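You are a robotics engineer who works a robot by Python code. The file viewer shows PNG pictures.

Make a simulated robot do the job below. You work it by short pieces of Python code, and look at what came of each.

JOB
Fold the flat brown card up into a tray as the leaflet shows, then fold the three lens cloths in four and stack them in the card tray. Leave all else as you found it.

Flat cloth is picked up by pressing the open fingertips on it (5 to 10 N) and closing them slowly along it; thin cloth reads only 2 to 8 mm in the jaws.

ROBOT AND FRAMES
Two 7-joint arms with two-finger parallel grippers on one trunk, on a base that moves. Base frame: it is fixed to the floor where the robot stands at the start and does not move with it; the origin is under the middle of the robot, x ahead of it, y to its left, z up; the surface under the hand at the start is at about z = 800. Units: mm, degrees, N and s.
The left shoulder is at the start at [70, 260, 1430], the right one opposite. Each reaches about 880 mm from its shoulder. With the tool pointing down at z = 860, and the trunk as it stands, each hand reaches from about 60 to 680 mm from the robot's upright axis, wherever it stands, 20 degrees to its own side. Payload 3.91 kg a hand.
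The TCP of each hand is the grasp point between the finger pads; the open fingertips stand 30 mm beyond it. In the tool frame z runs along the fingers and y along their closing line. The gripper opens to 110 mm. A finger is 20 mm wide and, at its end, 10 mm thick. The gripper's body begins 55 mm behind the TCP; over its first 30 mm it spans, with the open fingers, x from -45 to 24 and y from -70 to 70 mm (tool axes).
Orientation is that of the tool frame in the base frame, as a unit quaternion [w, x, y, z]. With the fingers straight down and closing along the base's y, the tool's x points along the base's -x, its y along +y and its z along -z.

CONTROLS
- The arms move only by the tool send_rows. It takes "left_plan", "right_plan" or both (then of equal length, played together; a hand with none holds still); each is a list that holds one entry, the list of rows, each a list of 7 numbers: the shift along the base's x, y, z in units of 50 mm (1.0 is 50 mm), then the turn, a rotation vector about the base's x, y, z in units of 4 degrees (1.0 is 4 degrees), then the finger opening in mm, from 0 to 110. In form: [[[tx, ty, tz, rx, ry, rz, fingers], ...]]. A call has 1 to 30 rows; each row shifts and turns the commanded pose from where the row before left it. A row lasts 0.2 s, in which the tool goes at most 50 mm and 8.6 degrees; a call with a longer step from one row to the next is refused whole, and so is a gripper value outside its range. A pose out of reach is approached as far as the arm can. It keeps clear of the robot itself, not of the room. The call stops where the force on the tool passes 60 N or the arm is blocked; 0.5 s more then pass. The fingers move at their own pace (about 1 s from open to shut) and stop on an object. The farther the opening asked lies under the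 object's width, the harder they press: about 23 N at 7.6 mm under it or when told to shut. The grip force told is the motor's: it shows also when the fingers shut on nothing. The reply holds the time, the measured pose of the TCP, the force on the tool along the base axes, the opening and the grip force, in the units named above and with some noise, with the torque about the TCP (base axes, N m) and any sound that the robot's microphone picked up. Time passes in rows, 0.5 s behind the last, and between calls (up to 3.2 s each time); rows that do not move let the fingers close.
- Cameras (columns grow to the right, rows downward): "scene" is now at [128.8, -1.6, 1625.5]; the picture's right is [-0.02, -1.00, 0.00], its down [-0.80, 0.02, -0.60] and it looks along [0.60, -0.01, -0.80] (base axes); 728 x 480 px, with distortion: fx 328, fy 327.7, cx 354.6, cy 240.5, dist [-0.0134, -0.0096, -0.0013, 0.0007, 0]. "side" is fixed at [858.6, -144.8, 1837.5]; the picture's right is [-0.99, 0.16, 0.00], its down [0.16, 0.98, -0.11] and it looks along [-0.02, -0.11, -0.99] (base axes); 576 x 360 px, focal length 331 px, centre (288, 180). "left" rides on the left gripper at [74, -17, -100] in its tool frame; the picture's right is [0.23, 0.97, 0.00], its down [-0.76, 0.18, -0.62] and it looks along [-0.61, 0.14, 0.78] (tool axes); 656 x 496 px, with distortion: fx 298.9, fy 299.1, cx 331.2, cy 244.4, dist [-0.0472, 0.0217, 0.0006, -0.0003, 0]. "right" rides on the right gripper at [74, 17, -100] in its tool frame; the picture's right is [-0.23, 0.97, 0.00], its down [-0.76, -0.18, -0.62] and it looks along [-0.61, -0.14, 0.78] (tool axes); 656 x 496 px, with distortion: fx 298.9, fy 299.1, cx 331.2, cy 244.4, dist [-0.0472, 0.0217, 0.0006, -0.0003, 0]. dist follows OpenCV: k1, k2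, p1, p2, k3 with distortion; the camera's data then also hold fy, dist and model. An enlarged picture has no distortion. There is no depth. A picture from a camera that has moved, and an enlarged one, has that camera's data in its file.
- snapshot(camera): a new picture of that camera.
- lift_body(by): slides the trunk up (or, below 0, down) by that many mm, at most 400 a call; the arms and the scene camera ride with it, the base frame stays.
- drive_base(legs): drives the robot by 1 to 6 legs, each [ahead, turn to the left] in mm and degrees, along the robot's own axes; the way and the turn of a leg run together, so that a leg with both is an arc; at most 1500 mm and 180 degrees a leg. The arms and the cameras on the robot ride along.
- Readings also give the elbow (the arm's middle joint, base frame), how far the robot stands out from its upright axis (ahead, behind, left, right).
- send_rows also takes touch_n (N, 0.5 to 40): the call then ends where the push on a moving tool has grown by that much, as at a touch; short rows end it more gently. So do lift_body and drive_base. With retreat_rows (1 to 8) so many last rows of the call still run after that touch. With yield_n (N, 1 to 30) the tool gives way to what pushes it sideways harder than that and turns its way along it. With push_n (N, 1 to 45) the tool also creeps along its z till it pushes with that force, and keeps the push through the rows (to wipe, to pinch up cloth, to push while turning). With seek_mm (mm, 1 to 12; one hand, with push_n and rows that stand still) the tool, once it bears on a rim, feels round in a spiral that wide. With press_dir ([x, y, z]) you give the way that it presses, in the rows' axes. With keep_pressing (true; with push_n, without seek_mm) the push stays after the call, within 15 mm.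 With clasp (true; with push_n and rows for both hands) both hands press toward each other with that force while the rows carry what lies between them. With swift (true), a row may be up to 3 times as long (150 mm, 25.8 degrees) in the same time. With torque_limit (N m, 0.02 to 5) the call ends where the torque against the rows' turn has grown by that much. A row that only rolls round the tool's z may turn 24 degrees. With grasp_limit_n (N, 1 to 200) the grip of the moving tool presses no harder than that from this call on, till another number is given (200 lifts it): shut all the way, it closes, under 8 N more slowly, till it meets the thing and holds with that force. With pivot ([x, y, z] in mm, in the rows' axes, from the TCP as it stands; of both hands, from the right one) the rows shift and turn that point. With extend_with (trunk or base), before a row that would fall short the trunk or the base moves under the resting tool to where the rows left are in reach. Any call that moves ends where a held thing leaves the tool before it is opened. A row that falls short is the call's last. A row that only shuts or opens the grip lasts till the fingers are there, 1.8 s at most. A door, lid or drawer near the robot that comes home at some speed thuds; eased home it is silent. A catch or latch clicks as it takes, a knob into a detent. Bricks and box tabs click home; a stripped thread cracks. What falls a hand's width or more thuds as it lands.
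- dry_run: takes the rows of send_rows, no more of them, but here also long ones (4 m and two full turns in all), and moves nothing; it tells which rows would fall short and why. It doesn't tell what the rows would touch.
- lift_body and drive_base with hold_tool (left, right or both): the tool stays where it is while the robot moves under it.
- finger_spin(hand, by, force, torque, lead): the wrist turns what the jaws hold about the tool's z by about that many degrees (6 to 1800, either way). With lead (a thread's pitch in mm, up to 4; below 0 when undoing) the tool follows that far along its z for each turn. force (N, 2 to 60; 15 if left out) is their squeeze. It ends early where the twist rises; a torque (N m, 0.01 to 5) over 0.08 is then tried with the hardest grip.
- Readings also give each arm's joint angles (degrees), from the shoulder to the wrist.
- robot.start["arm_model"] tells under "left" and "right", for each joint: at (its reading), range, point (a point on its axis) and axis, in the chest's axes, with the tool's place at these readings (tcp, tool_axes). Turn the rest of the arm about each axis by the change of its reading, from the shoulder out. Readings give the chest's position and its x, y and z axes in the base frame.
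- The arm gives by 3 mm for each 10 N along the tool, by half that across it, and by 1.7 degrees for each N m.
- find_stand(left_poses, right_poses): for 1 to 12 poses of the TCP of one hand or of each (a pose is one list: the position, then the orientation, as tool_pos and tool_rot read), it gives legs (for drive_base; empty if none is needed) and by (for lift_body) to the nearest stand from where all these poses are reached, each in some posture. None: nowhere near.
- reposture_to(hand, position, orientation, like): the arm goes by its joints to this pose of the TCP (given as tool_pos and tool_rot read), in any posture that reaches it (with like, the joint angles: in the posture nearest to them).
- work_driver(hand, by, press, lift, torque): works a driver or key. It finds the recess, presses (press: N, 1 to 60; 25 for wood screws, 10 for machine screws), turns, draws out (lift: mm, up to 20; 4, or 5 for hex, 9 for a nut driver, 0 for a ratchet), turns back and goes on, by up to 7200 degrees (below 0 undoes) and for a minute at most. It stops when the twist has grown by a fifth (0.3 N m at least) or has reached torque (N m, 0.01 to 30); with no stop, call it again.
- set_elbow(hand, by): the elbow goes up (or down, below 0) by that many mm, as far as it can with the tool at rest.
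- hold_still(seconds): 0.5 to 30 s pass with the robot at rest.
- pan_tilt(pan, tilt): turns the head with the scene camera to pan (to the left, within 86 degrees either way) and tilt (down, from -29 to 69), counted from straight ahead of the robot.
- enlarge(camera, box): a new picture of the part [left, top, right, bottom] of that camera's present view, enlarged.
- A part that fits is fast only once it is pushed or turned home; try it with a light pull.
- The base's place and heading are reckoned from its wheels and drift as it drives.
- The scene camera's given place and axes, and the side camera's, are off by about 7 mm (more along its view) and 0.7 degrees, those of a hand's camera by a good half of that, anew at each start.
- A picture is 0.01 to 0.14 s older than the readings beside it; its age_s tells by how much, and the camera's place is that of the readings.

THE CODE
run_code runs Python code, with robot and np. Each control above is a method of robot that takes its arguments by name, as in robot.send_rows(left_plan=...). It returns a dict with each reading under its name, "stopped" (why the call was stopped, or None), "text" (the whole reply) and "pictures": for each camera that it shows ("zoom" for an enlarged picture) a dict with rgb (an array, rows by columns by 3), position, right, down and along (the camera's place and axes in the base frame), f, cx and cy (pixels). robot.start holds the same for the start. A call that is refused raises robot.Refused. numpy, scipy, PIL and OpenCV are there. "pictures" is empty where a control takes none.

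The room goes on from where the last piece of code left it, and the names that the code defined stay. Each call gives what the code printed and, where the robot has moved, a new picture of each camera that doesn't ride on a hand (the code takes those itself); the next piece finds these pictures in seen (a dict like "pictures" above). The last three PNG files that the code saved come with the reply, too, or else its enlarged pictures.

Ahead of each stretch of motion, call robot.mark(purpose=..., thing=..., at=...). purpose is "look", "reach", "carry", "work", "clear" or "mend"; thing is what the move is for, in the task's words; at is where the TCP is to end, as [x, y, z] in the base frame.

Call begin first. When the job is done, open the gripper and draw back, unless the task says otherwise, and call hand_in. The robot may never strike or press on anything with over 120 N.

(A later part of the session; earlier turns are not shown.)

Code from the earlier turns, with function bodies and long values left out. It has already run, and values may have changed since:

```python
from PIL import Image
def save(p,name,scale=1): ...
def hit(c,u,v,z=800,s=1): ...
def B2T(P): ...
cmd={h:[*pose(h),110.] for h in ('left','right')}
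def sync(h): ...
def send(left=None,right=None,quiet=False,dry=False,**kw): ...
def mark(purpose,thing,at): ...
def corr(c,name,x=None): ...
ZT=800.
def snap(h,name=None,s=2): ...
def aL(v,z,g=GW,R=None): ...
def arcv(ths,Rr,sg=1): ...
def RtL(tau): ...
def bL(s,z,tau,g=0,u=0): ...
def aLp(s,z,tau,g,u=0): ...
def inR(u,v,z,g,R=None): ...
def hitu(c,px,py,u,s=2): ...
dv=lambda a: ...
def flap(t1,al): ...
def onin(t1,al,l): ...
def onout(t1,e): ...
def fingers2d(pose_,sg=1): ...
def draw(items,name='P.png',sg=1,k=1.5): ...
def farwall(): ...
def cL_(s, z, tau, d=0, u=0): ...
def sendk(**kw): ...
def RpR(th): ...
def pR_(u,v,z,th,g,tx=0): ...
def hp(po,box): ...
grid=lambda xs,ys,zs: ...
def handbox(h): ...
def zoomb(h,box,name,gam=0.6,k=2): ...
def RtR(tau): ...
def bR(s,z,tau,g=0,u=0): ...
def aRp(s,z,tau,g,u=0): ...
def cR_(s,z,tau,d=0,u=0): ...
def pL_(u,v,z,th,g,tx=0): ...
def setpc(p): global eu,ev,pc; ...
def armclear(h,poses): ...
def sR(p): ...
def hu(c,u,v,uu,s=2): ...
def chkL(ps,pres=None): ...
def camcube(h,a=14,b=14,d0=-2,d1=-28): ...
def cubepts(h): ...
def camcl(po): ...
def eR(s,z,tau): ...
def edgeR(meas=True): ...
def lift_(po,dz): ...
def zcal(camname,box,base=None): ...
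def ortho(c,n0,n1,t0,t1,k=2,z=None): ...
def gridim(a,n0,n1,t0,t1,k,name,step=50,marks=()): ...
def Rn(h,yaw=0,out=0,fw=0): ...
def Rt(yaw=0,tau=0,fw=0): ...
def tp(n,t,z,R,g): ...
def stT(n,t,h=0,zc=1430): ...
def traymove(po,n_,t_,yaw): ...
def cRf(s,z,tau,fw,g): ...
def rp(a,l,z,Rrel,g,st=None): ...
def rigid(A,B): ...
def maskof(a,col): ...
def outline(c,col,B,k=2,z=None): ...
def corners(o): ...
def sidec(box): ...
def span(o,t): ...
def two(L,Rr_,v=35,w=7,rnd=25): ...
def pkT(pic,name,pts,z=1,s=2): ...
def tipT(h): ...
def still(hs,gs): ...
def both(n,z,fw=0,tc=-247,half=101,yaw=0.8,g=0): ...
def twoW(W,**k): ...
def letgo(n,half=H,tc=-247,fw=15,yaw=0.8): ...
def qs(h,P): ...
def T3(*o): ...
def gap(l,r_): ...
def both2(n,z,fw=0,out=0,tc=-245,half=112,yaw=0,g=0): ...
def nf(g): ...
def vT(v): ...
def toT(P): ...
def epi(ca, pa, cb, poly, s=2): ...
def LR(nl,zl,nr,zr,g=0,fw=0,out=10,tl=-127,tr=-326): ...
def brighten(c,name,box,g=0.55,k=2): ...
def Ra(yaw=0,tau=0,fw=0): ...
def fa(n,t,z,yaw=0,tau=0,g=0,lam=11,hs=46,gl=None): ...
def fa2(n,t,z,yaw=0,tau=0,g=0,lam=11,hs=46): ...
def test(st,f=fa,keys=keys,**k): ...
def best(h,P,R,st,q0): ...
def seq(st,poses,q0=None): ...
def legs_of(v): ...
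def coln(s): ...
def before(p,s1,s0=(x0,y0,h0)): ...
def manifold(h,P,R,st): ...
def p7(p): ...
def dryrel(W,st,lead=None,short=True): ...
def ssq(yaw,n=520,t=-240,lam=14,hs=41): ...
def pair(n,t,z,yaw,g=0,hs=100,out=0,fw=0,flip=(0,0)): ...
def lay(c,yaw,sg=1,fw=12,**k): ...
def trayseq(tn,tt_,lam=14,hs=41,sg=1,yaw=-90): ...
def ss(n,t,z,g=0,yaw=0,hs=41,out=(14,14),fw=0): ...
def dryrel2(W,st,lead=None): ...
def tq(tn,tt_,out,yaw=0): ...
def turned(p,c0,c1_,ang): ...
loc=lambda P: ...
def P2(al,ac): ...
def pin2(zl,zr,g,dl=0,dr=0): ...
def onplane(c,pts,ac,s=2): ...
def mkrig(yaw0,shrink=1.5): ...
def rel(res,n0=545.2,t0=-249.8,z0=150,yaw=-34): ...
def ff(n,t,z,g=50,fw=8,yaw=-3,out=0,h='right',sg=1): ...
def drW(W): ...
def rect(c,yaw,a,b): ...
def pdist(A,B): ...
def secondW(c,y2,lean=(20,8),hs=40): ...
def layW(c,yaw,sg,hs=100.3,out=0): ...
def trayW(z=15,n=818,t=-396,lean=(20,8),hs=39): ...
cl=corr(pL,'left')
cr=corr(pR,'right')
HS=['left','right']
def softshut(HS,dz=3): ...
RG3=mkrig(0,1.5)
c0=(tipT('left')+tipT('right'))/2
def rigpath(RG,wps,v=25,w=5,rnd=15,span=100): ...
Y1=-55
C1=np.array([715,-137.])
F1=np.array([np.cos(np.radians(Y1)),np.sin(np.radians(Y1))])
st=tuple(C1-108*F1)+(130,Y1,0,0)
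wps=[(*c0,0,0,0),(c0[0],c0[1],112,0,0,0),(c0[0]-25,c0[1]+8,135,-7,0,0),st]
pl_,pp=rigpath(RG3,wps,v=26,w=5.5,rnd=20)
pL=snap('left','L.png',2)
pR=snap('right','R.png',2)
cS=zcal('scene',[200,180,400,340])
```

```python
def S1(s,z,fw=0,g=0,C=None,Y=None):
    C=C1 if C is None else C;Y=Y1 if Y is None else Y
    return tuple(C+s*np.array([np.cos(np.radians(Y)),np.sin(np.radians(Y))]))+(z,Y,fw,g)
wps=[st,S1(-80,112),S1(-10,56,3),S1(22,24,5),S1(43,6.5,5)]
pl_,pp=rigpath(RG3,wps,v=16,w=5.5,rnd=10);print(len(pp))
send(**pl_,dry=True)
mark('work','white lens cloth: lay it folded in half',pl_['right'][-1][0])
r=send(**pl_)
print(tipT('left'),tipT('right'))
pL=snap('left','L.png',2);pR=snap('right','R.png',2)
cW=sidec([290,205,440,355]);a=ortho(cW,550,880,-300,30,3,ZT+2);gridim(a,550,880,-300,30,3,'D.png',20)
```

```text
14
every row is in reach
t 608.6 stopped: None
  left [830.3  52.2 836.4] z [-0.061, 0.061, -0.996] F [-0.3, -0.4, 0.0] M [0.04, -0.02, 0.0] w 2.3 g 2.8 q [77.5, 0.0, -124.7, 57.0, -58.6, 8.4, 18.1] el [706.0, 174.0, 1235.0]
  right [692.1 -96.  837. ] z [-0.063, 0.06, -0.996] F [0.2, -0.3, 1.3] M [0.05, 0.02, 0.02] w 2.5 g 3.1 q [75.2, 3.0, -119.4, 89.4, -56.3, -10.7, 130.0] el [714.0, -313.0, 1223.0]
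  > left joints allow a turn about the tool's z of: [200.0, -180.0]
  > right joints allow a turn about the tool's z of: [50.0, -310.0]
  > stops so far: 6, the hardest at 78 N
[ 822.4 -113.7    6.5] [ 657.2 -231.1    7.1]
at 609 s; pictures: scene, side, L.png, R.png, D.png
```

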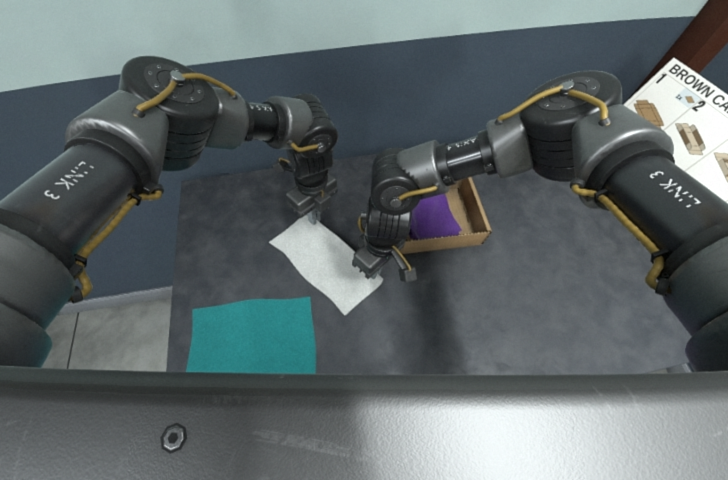

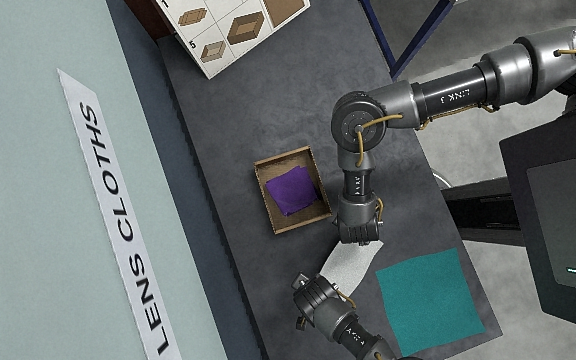

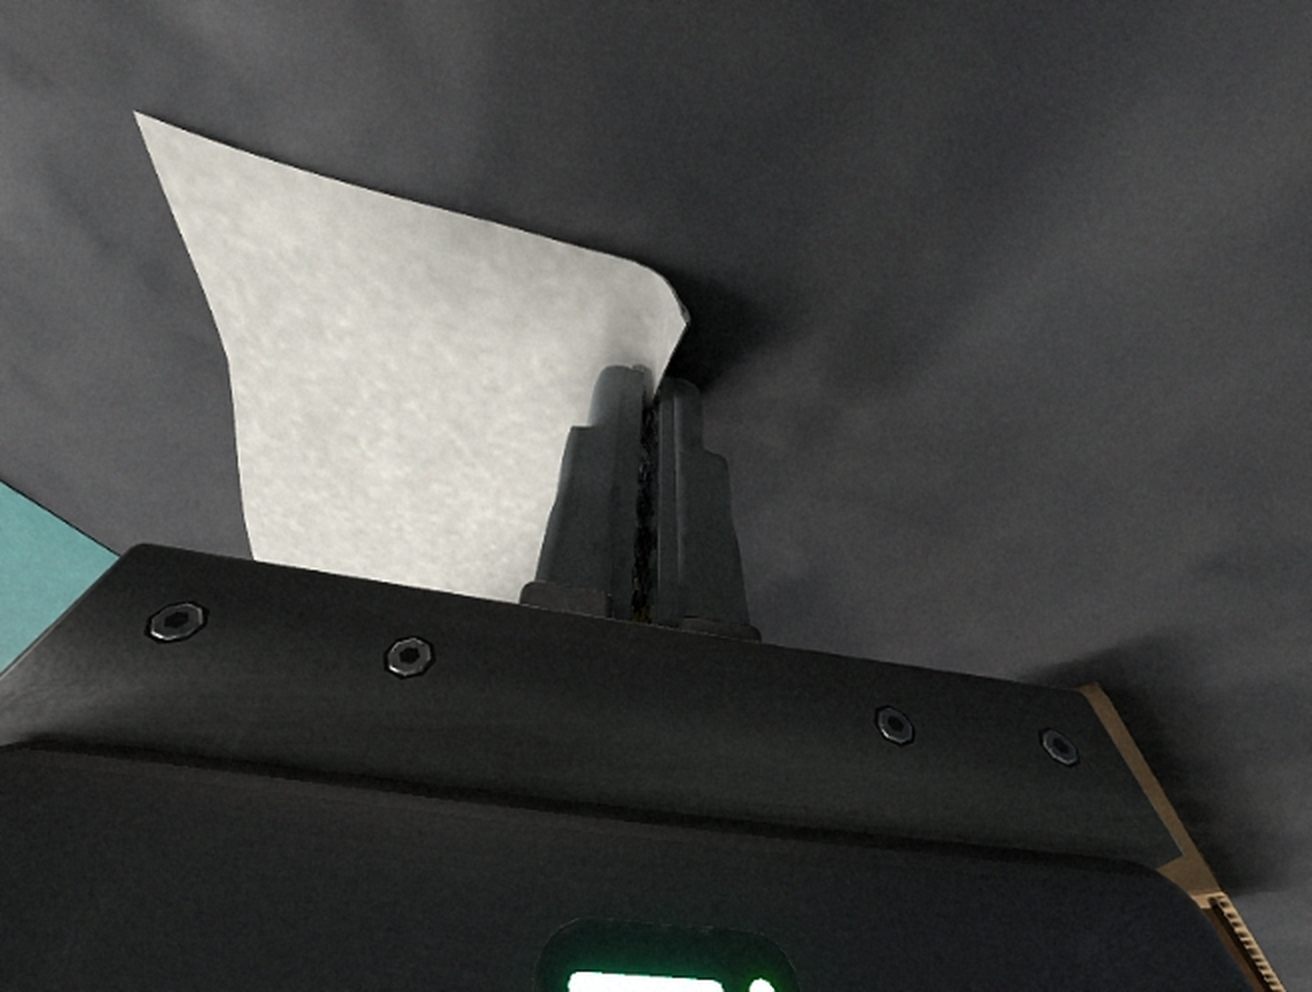

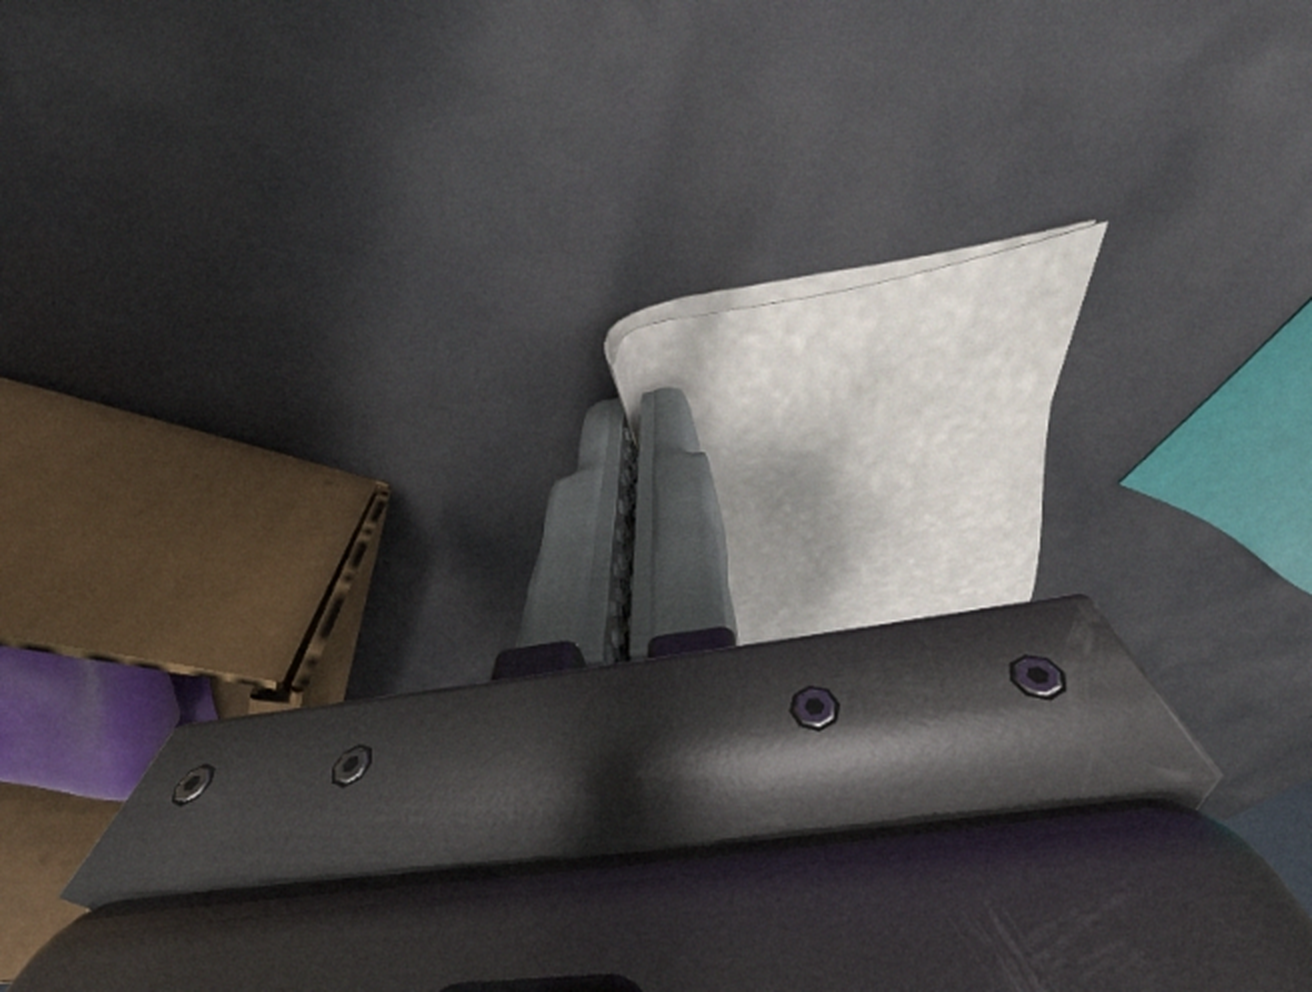

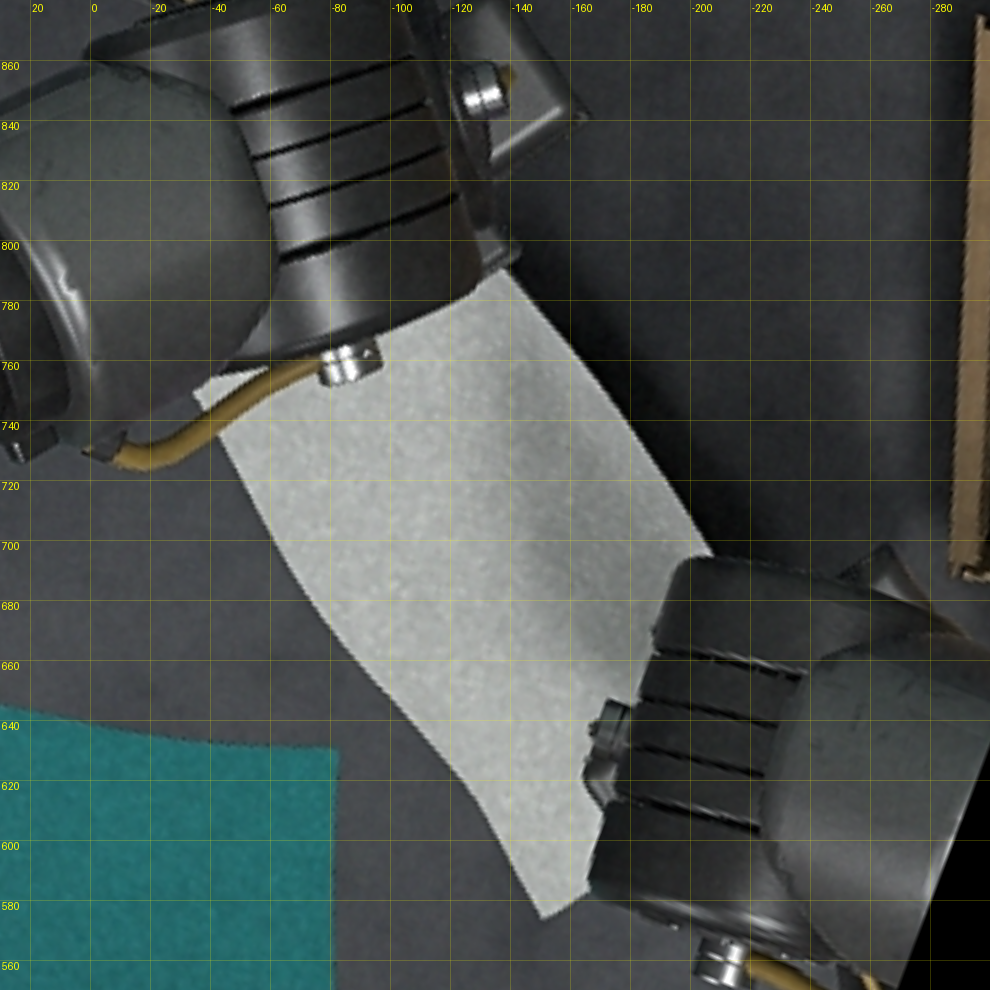

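```python
cl=corr(pL,'left');cr=corr(pR,'right')
eL=B2T(hit(cl,135,112,ZT+2,2))[:2];eR=B2T(hit(cr,1107,222,ZT+2,2))[:2];print(eL,eR,np.linalg.norm(eL-eR))
Sx=np.array([-F1[1],F1[0]])
print('along f',(eL-C1)@F1,(eR-C1)@F1,'along strip',(eL-C1)@Sx,(eR-C1)@Sx)
print('side edge near the hands',(B2T(hit(cl,600,250,ZT+3,2))[:2]-C1)@Sx,(B2T(hit(cr,700,295,ZT+3,2))[:2]-C1)@Sx)
rel=[RG3(*S1(*a)) for a in ((47,6.5,5,12),(53,6.5,5,24),(53,6.5,5,24),(56,20,4,26),(55,44,2,32))]
Y2=Y1+90
Wm=[pair(*(C1+40*F1),62,-42,40,100,(2,1)),pair(*(C1+15*F1),66,-15,48,88,(8,3)),pair(*(C1+3*F1),60,12,48,66,(15,6)),pair(*(C1+1*F1),36,Y2,48,46,(20,8))]
sv={h:list(cmd[h]) for h in HS}
cmd['left'],cmd['right']=list(rel[-1][0]),list(rel[-1][1]);p2=twoW(Wm,v=30,w=7.5,rnd=25);cmd.update(sv)
pl_=dict(left=[w[0] for w in rel]+p2['left'],right=[w[1] for w in rel]+p2['right'])
print(len(pl_['left']),[gap(a,b) for a,b in zip(pl_['left'],pl_['right'])])
send(**pl_,dry=True)
```

```text
[785.03   0.84] [ 574.87 -149.95] 258.6550174382319
along f -72.7445213370405 -69.76646098976207 along strip 136.42229891821967 -122.21557379677934
side edge near the hands 133.9009081736324 -129.21455604276866
19 [102, 102, 102, 102, 102, 102, 103, 101, 96, 93, 92, 87, 78, 72, 67, 59, 50, 44, 42]
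every row is in reach
at 609 s; pictures: scene, side
```

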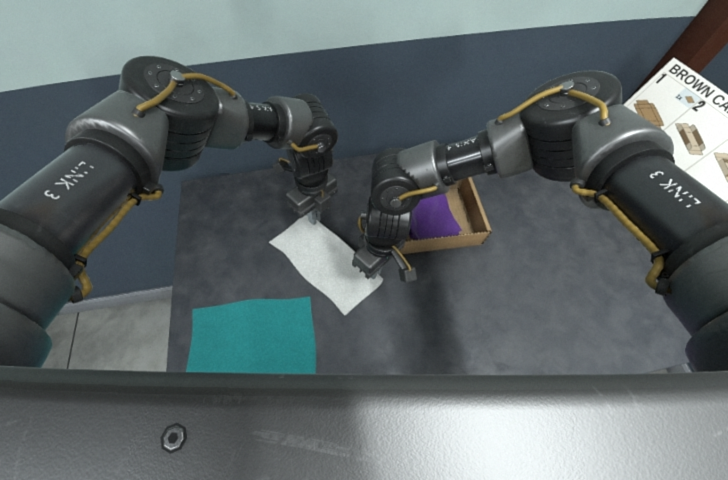

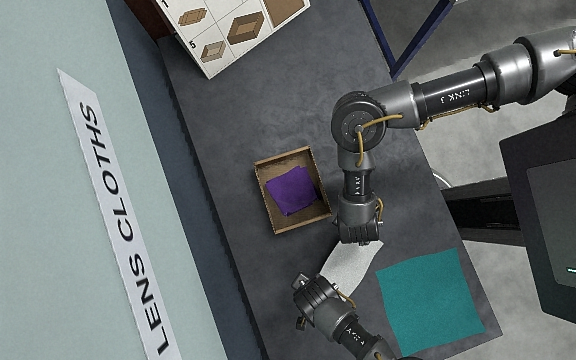

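```python
C2=C1-4*F1+4.7*Sx
Wm[-1]=pair(*C2,34,Y2,48,45,(20,8))
cmd['left'],cmd['right']=list(rel[-1][0]),list(rel[-1][1]);p2=twoW(Wm,v=30,w=7.5,rnd=25);cmd.update({h:list(sv[h]) for h in HS})
mark('clear','white lens cloth',rel[-1][1][0])
r=send(left=[w[0] for w in rel],right=[w[1] for w in rel],quiet=True)
mark('reach','white lens cloth: middle of the strip',Wm[-1][1][0])
r=send(**p2)
print(tipT('left'),tipT('right'))
pL=snap('left','L.png',2);pR=snap('right','R.png',2)
cS=zcal('scene',[250,190,410,330]);a=ortho(cS,550,880,-300,30,3,ZT+2);gridim(a,550,880,-300,30,3,'S.png',20)
```

```text
t 614.5 stopped: None
  left [688.   53.9 861.8] z [0.241, -0.236, -0.941] F [-0.3, -0.3, 0.3] M [0.05, -0.03, 0.01] w 48.3 g 0.1 q [64.6, 28.4, -104.9, 112.3, -51.8, -41.0, 115.1] el [647.0, 352.0, 1178.0]
  right [763.7 -18.7 863.8] z [-0.099, 0.102, -0.99] F [0.3, -0.4, 1.4] M [0.04, 0.03, 0.02] w 48.5 g 0.1 q [80.4, -10.1, -124.2, 66.2, -51.5, 10.1, 35.5] el [709.0, -229.0, 1255.0]
  > left joints allow a turn about the tool's z of: [300.0, -60.0]
  > right joints allow a turn about the tool's z of: [160.0, -220.0]
  > stops so far: 6, the hardest at 78 N
[690.4 -93.9  33.6] [ 742.  -168.3   34.1]
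at 615 s; pictures: scene, side, L.png, R.png, S.png
```

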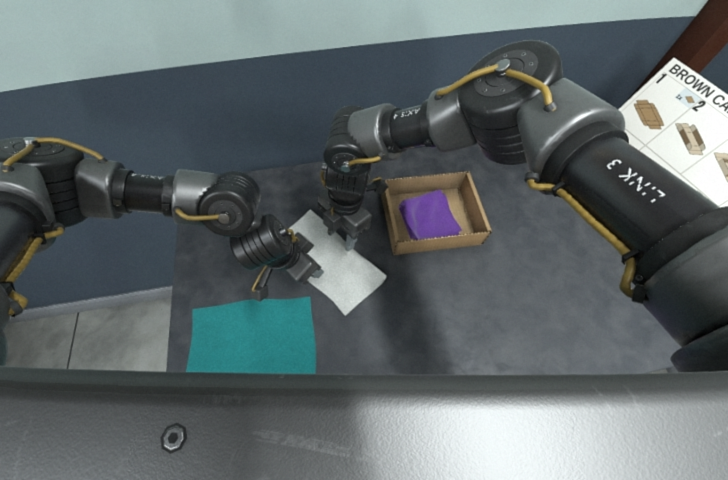

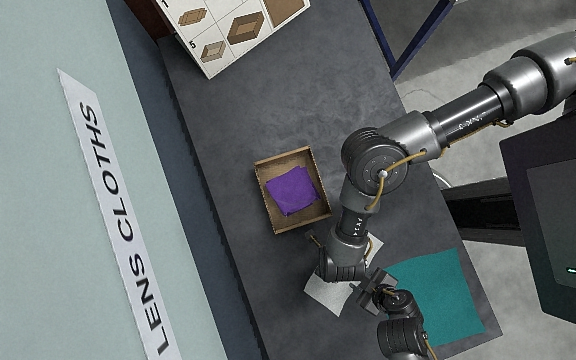

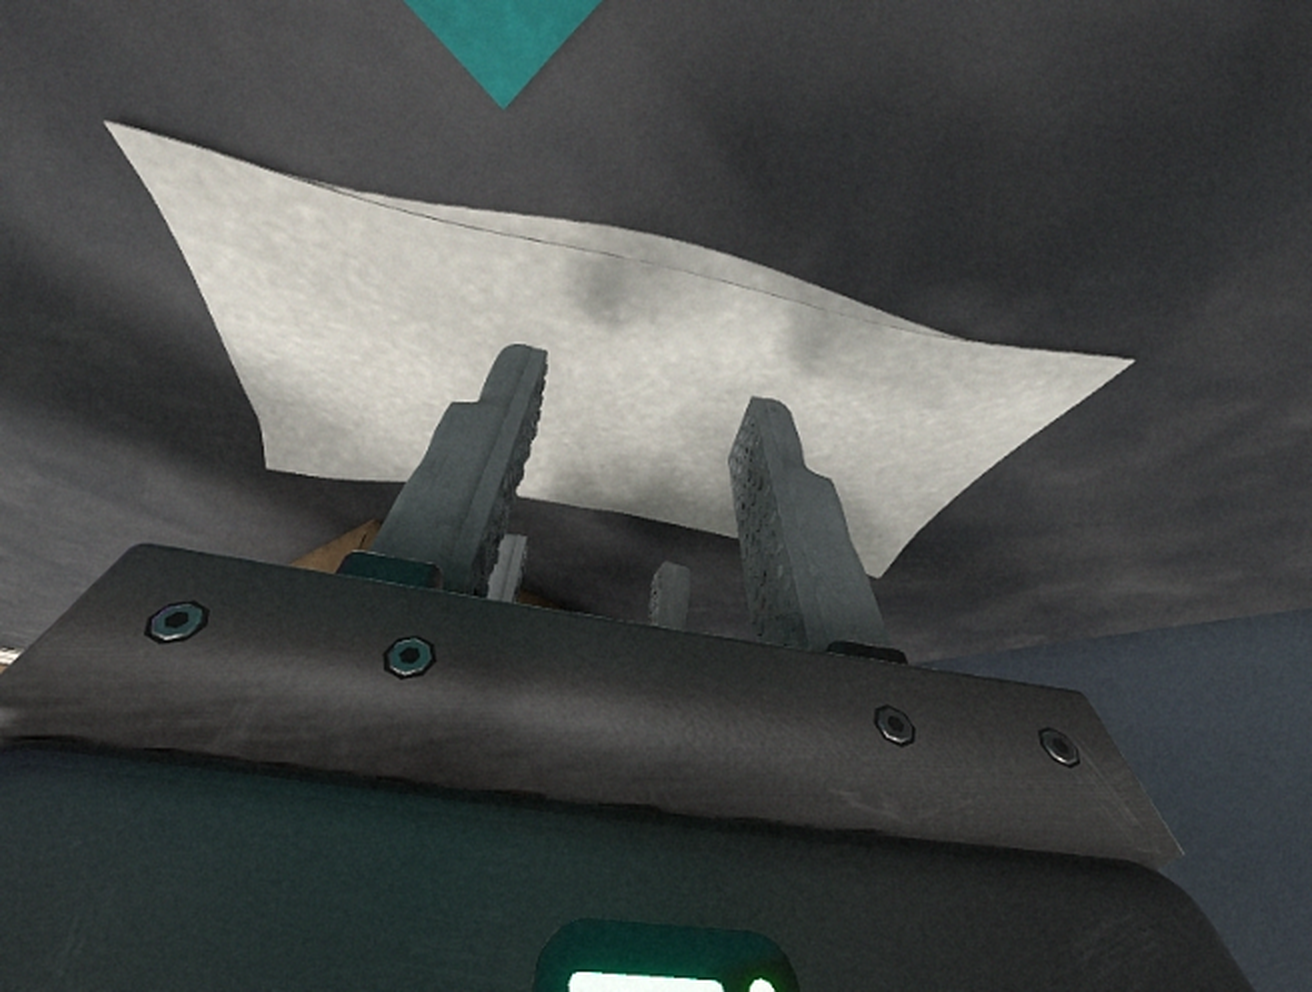

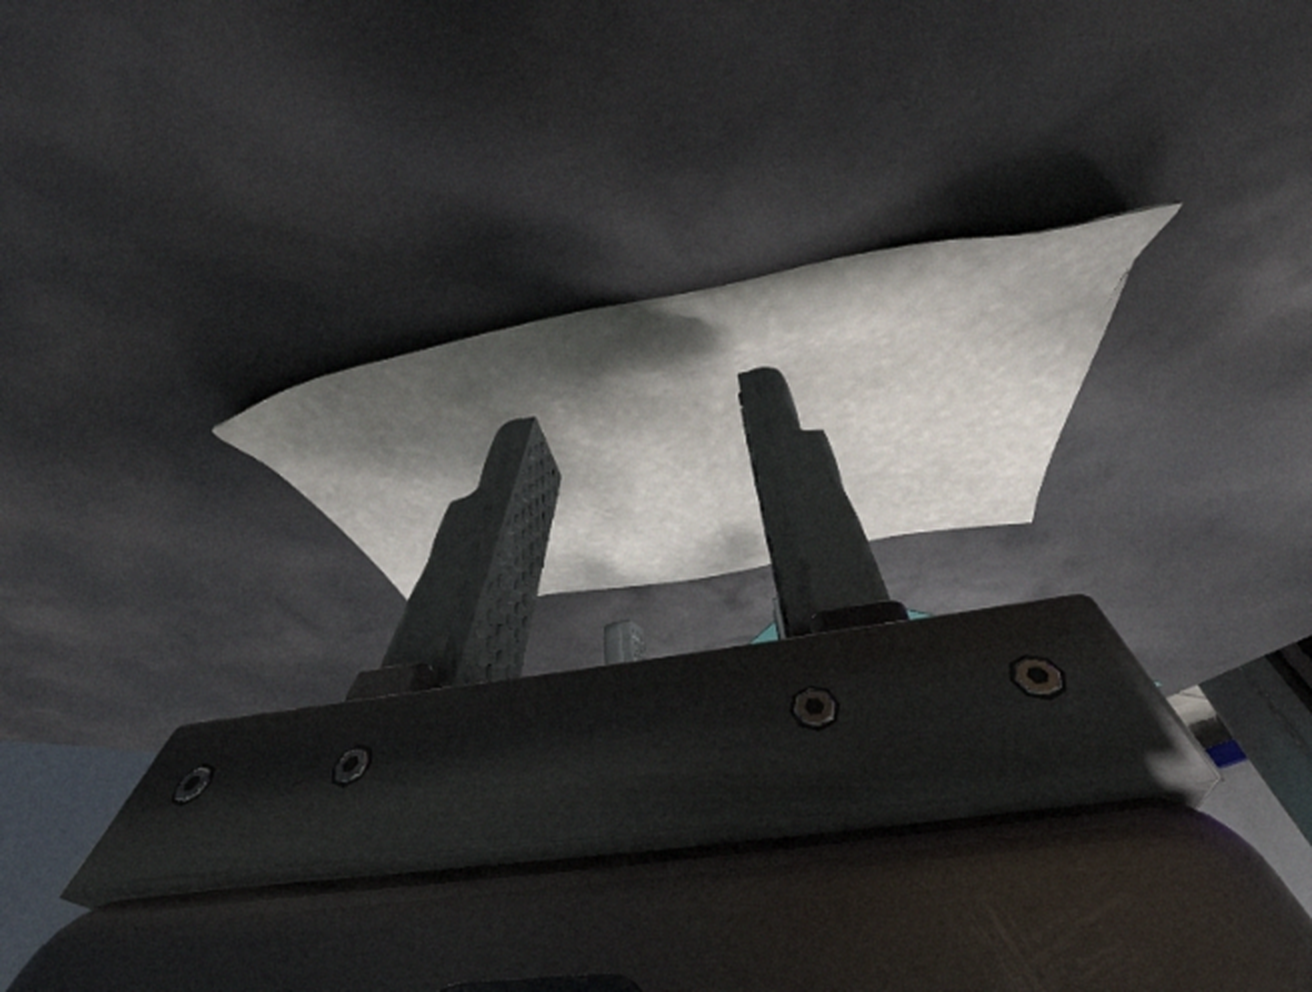

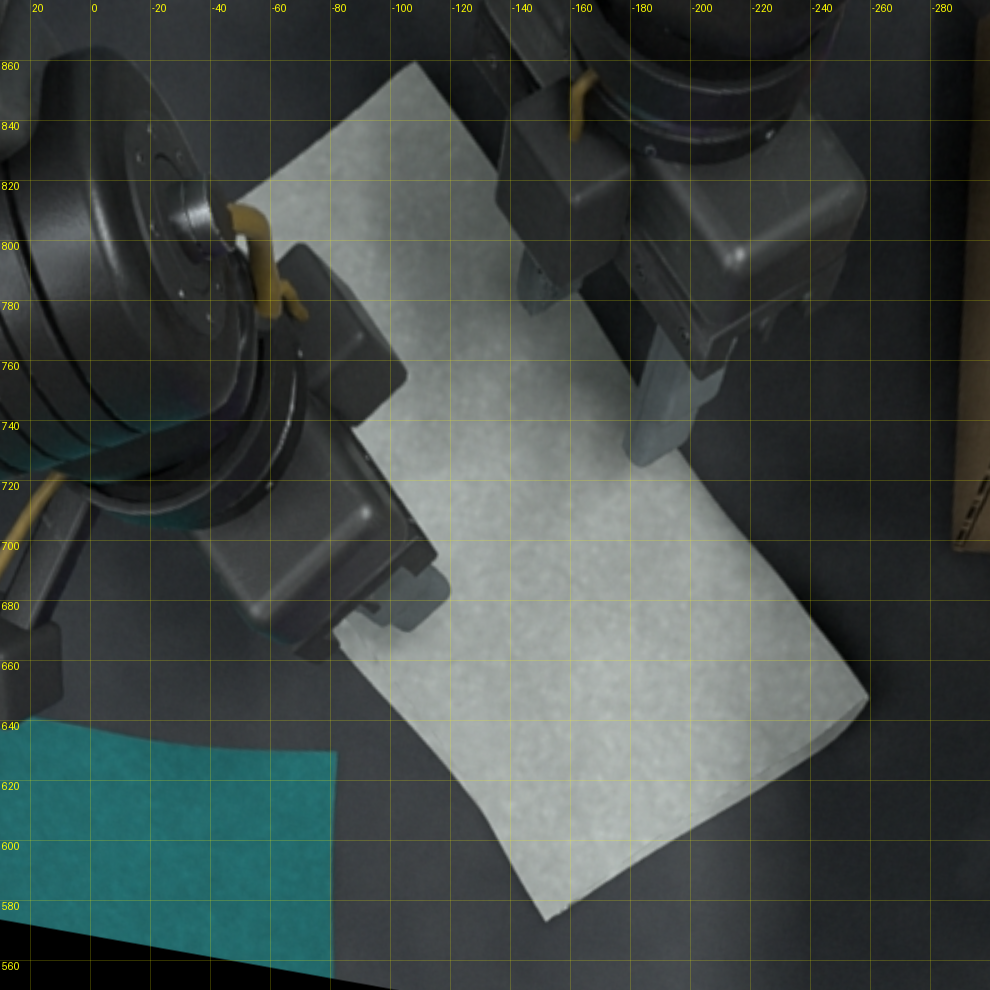

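```python
cl=corr(pL,'left');cr=corr(pR,'right')
def fs(P): P=np.array(P)[:2]-C1;return np.round([P@F1,P@Sx],1).tolist()
print('loose corners',fs(B2T(hit(cl,104,121,ZT+2,2))),fs(B2T(hit(cl,1134,360,ZT+2,2))))
print('upper loose edge mid',fs(B2T(hit(cl,620,258,ZT+2,2))),fs(B2T(hit(cl,700,278,ZT+2,2))),'lower',fs(B2T(hit(cl,660,236,ZT+1,2))))
a=T3((cl,266,468,2),(cr,1181,204,2));b=T3((cl,880,577,2),(cr,213,431,2));print(a,fs(a[0]),b,fs(b[0]))
for z in (3,7): print('crease mid',z,fs(B2T(hit(cr,630,303,ZT+z,2))),fs(B2T(hit(cl,620,513,ZT+z,2))))
print('hands',fs(tipT('left')),fs(tipT('right')))
```

```text
loose corners [-69.7, -123.0] [-74.7, 134.1]
upper loose edge mid [-66.0, -7.8] [-65.8, 12.8] lower [-74.0, 0.5]
([644.5, -255.8, 12.7], [0.5, 0.5]) [56.9, -125.9] ([852.2, -107.2, 13.4], [0.3, 0.3]) [54.3, 129.5]
crease mid 3 [57.4, 2.7] [58.3, 12.8]
crease mid 7 [59.5, 2.1] [51.2, 12.1]
hands [-49.4, 4.6] [41.1, 4.2]
at 615 s; pictures: none, as the robot has not moved
```

```python
def at_fs(f,s): return C1+f*F1+s*Sx
Lp=tp(*at_fs(-46,5.2),10,Rn('left',Y2,20),48);Rp=tp(*at_fs(36,2.3),8,Rn('right',Y2,8),48);print(gap(Lp,Rp))
mark('reach','white lens cloth: middle of the strip',Rp[0])
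r=send(**two([Lp],[Rp],v=12),quiet=True)
mark('work','white lens cloth: pinch the second fold',Rp[0]-[0,0,5])
r=send(**still(HS,[48]*6+[44,40,36,32,28,24,20,20,20]),push_n=7,press_dir=[0,0,-1])
print(tipT('left'),tipT('right'))
pL=snap('left','L.png',2);pR=snap('right','R.png',2)
c4=zcal('left',[240,90,420,230]);save(c4,'Z.png',2)
```

```text
32
t 622.5 stopped: None
  left [690.1  51.5 833.3] z [0.247, -0.237, -0.94] F [-0.2, -0.6, 5.8] M [0.05, -0.07, 0.02] w 19.4 g 0.7 q [60.8, 28.1, -105.0, 107.3, -46.3, -41.4, 107.8] el [637.0, 350.0, 1158.0]
  right [757.9 -16.3 833.1] z [-0.097, 0.097, -0.991] F [0.0, -0.7, 8.1] M [-0.01, -0.03, 0.01] w 20.3 g 0.8 q [75.2, -11.2, -123.0, 60.4, -52.7, 7.9, 31.3] el [699.0, -222.0, 1224.0]
  > left joints allow a turn about the tool's z of: [300.0, -70.0]
  > right joints allow a turn about the tool's z of: [190.0, -220.0]
  > stops so far: 6, the hardest at 78 N
[692.2 -96.8   5.1] [ 736.9 -164.9    3.4]
at 623 s; pictures: scene, side, L.png, R.png, Z.png
```

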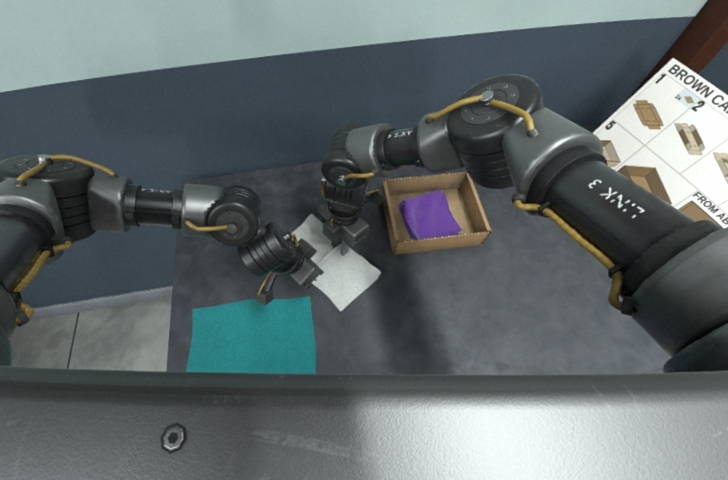

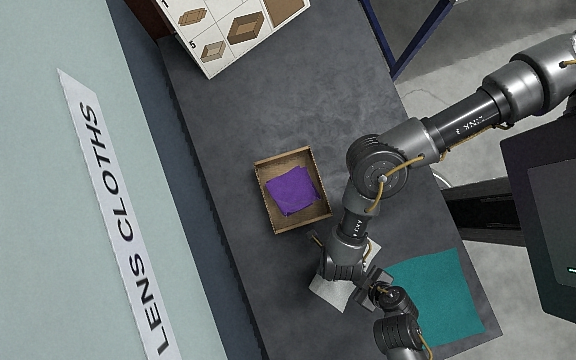

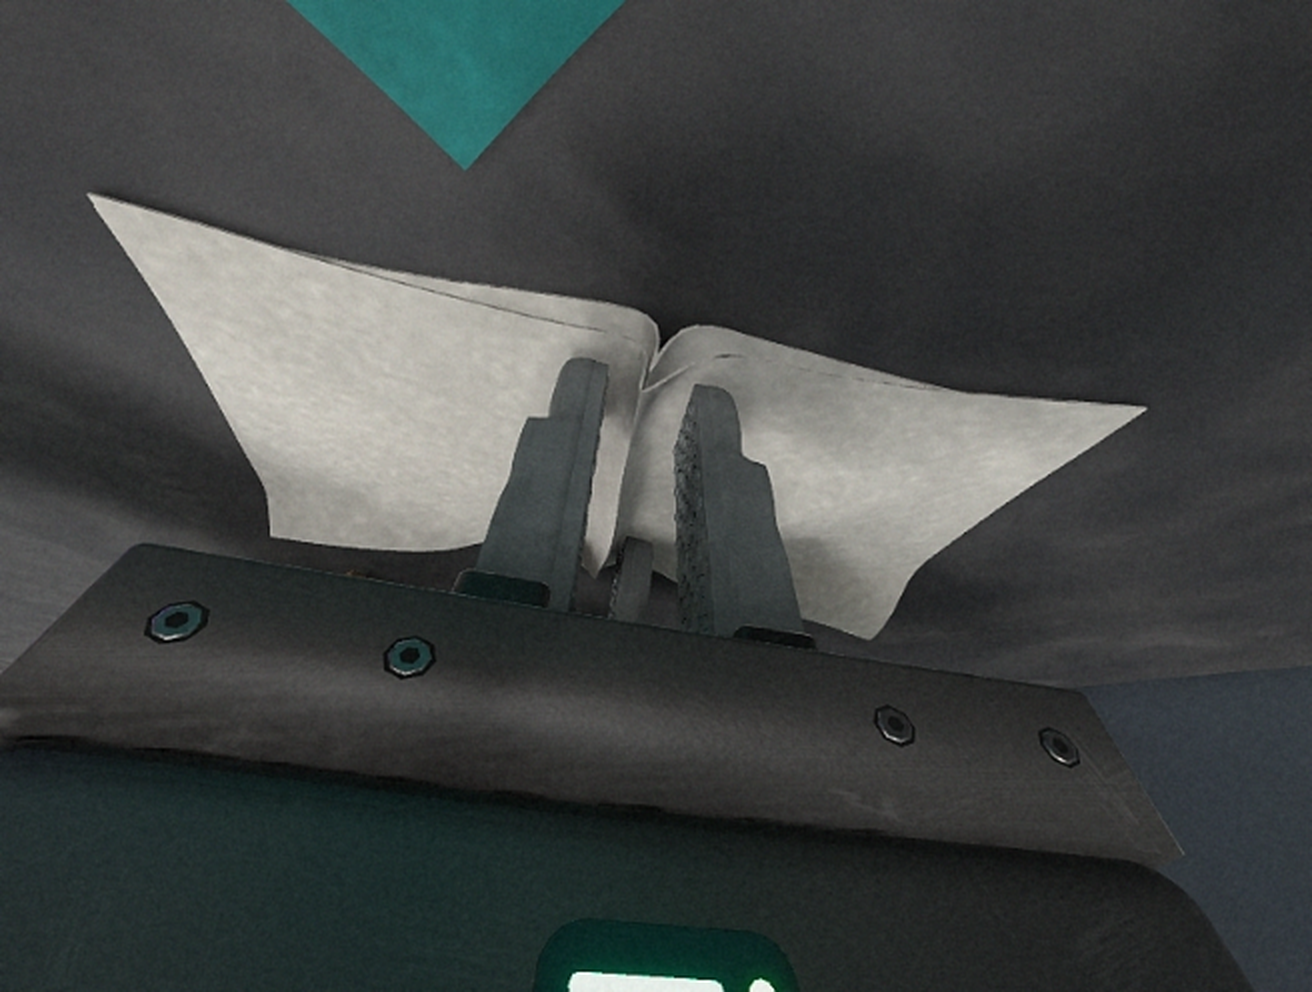

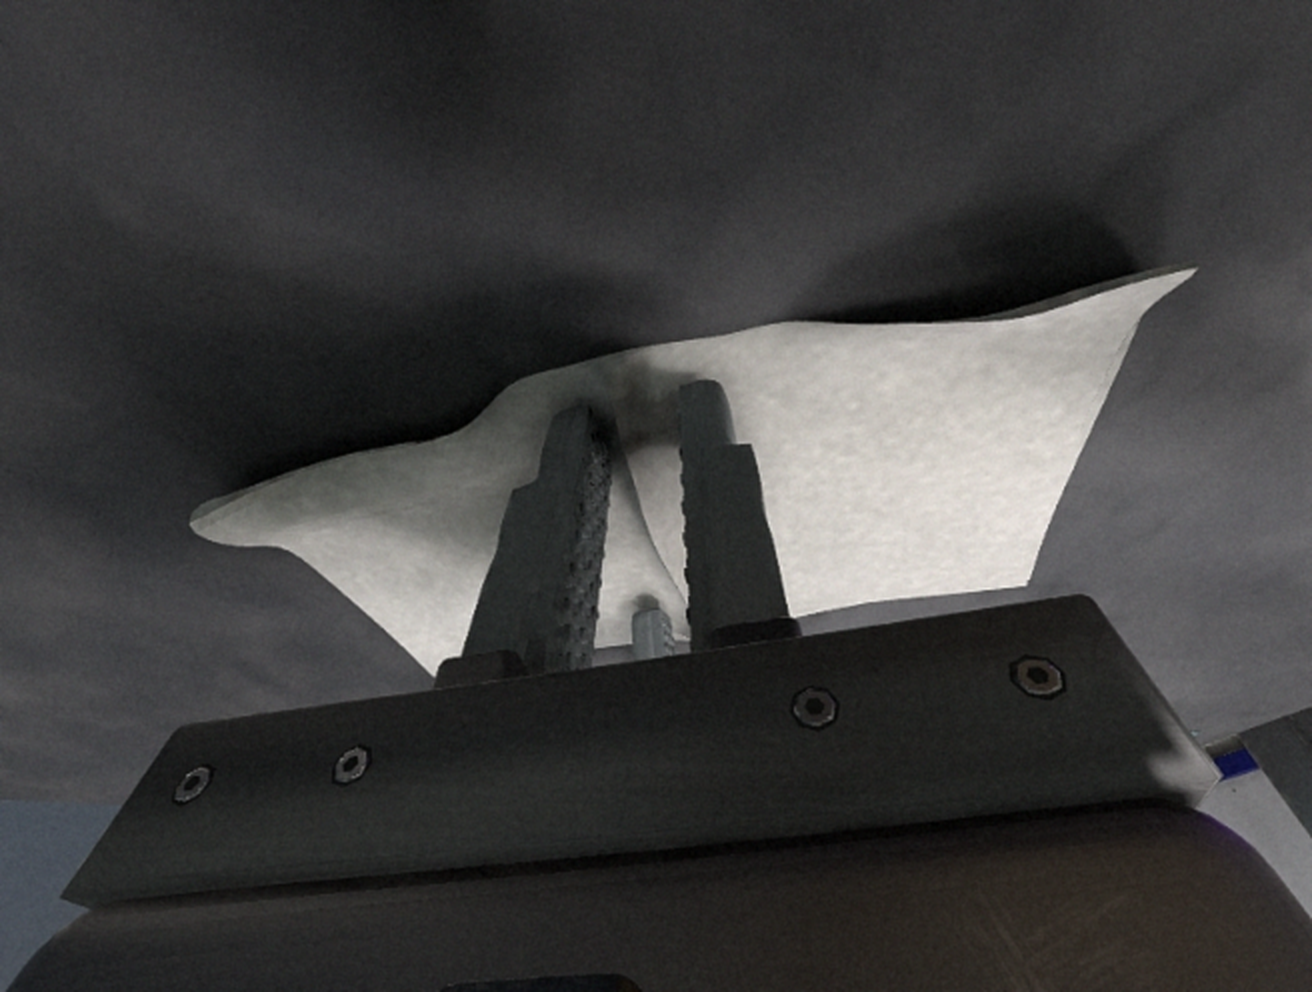

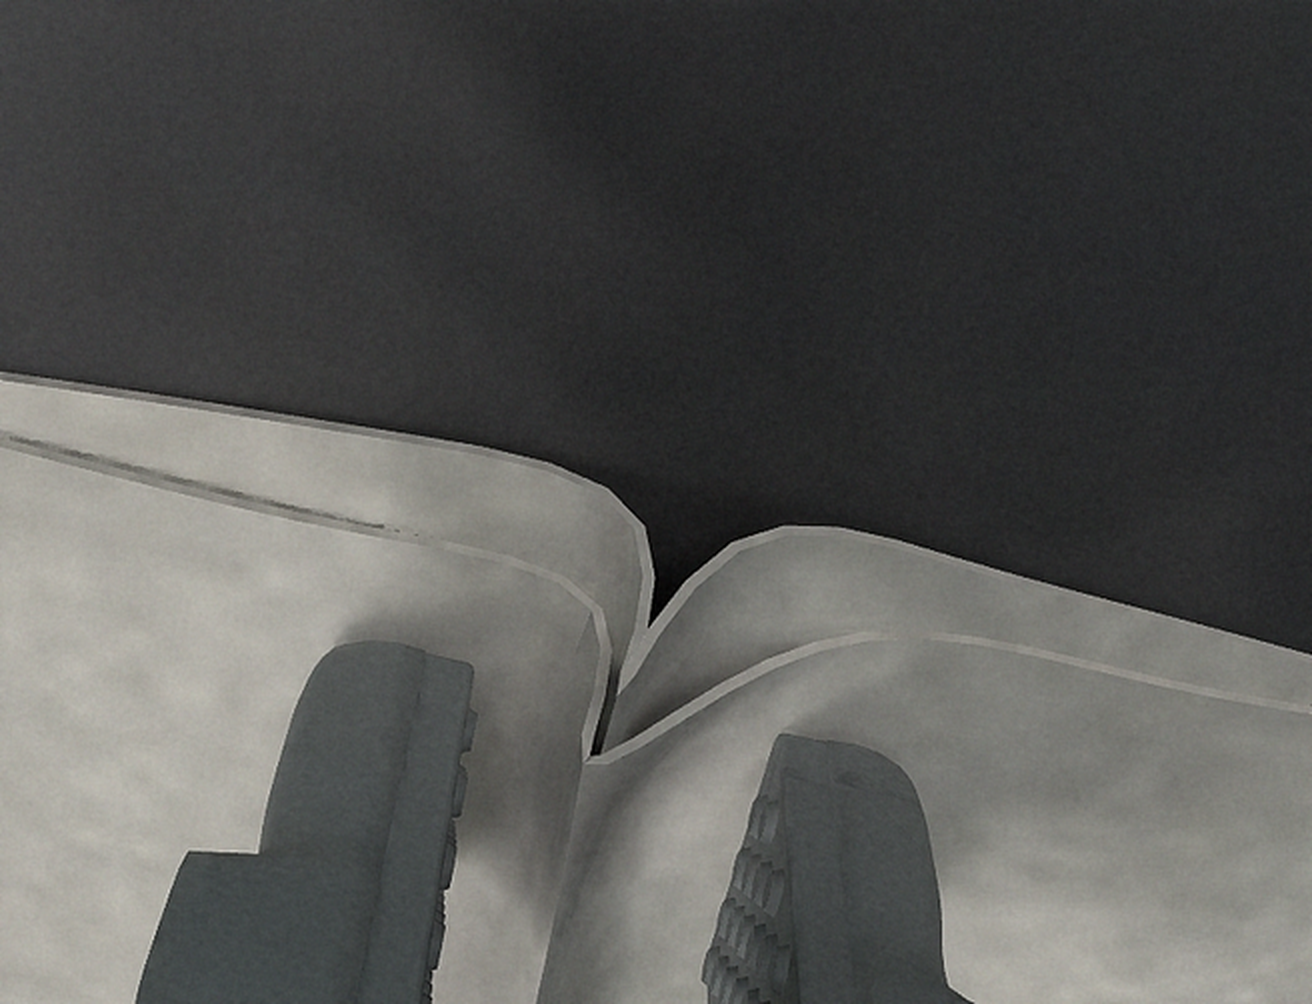

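```python
def bz(c,name,g=0.6,k=2,p=99):
    a=c['rgb'].astype(float)/255;Image.fromarray(((a/np.percentile(a,p)).clip(0,1)**g*255).astype('u1')).resize((a.shape[1]*k,a.shape[0]*k),Image.LANCZOS).save(name)
c3=zcal('right',[215,140,415,300]);bz(c3,'R.png',0.8)
c4=zcal('left',[250,200,380,320]);bz(c4,'L.png',0.8)
cS=zcal('scene',[305,215,385,285]);bz(cS,'S.png',0.8)
```

```text
at 623 s; pictures: R.png, L.png, S.png
```

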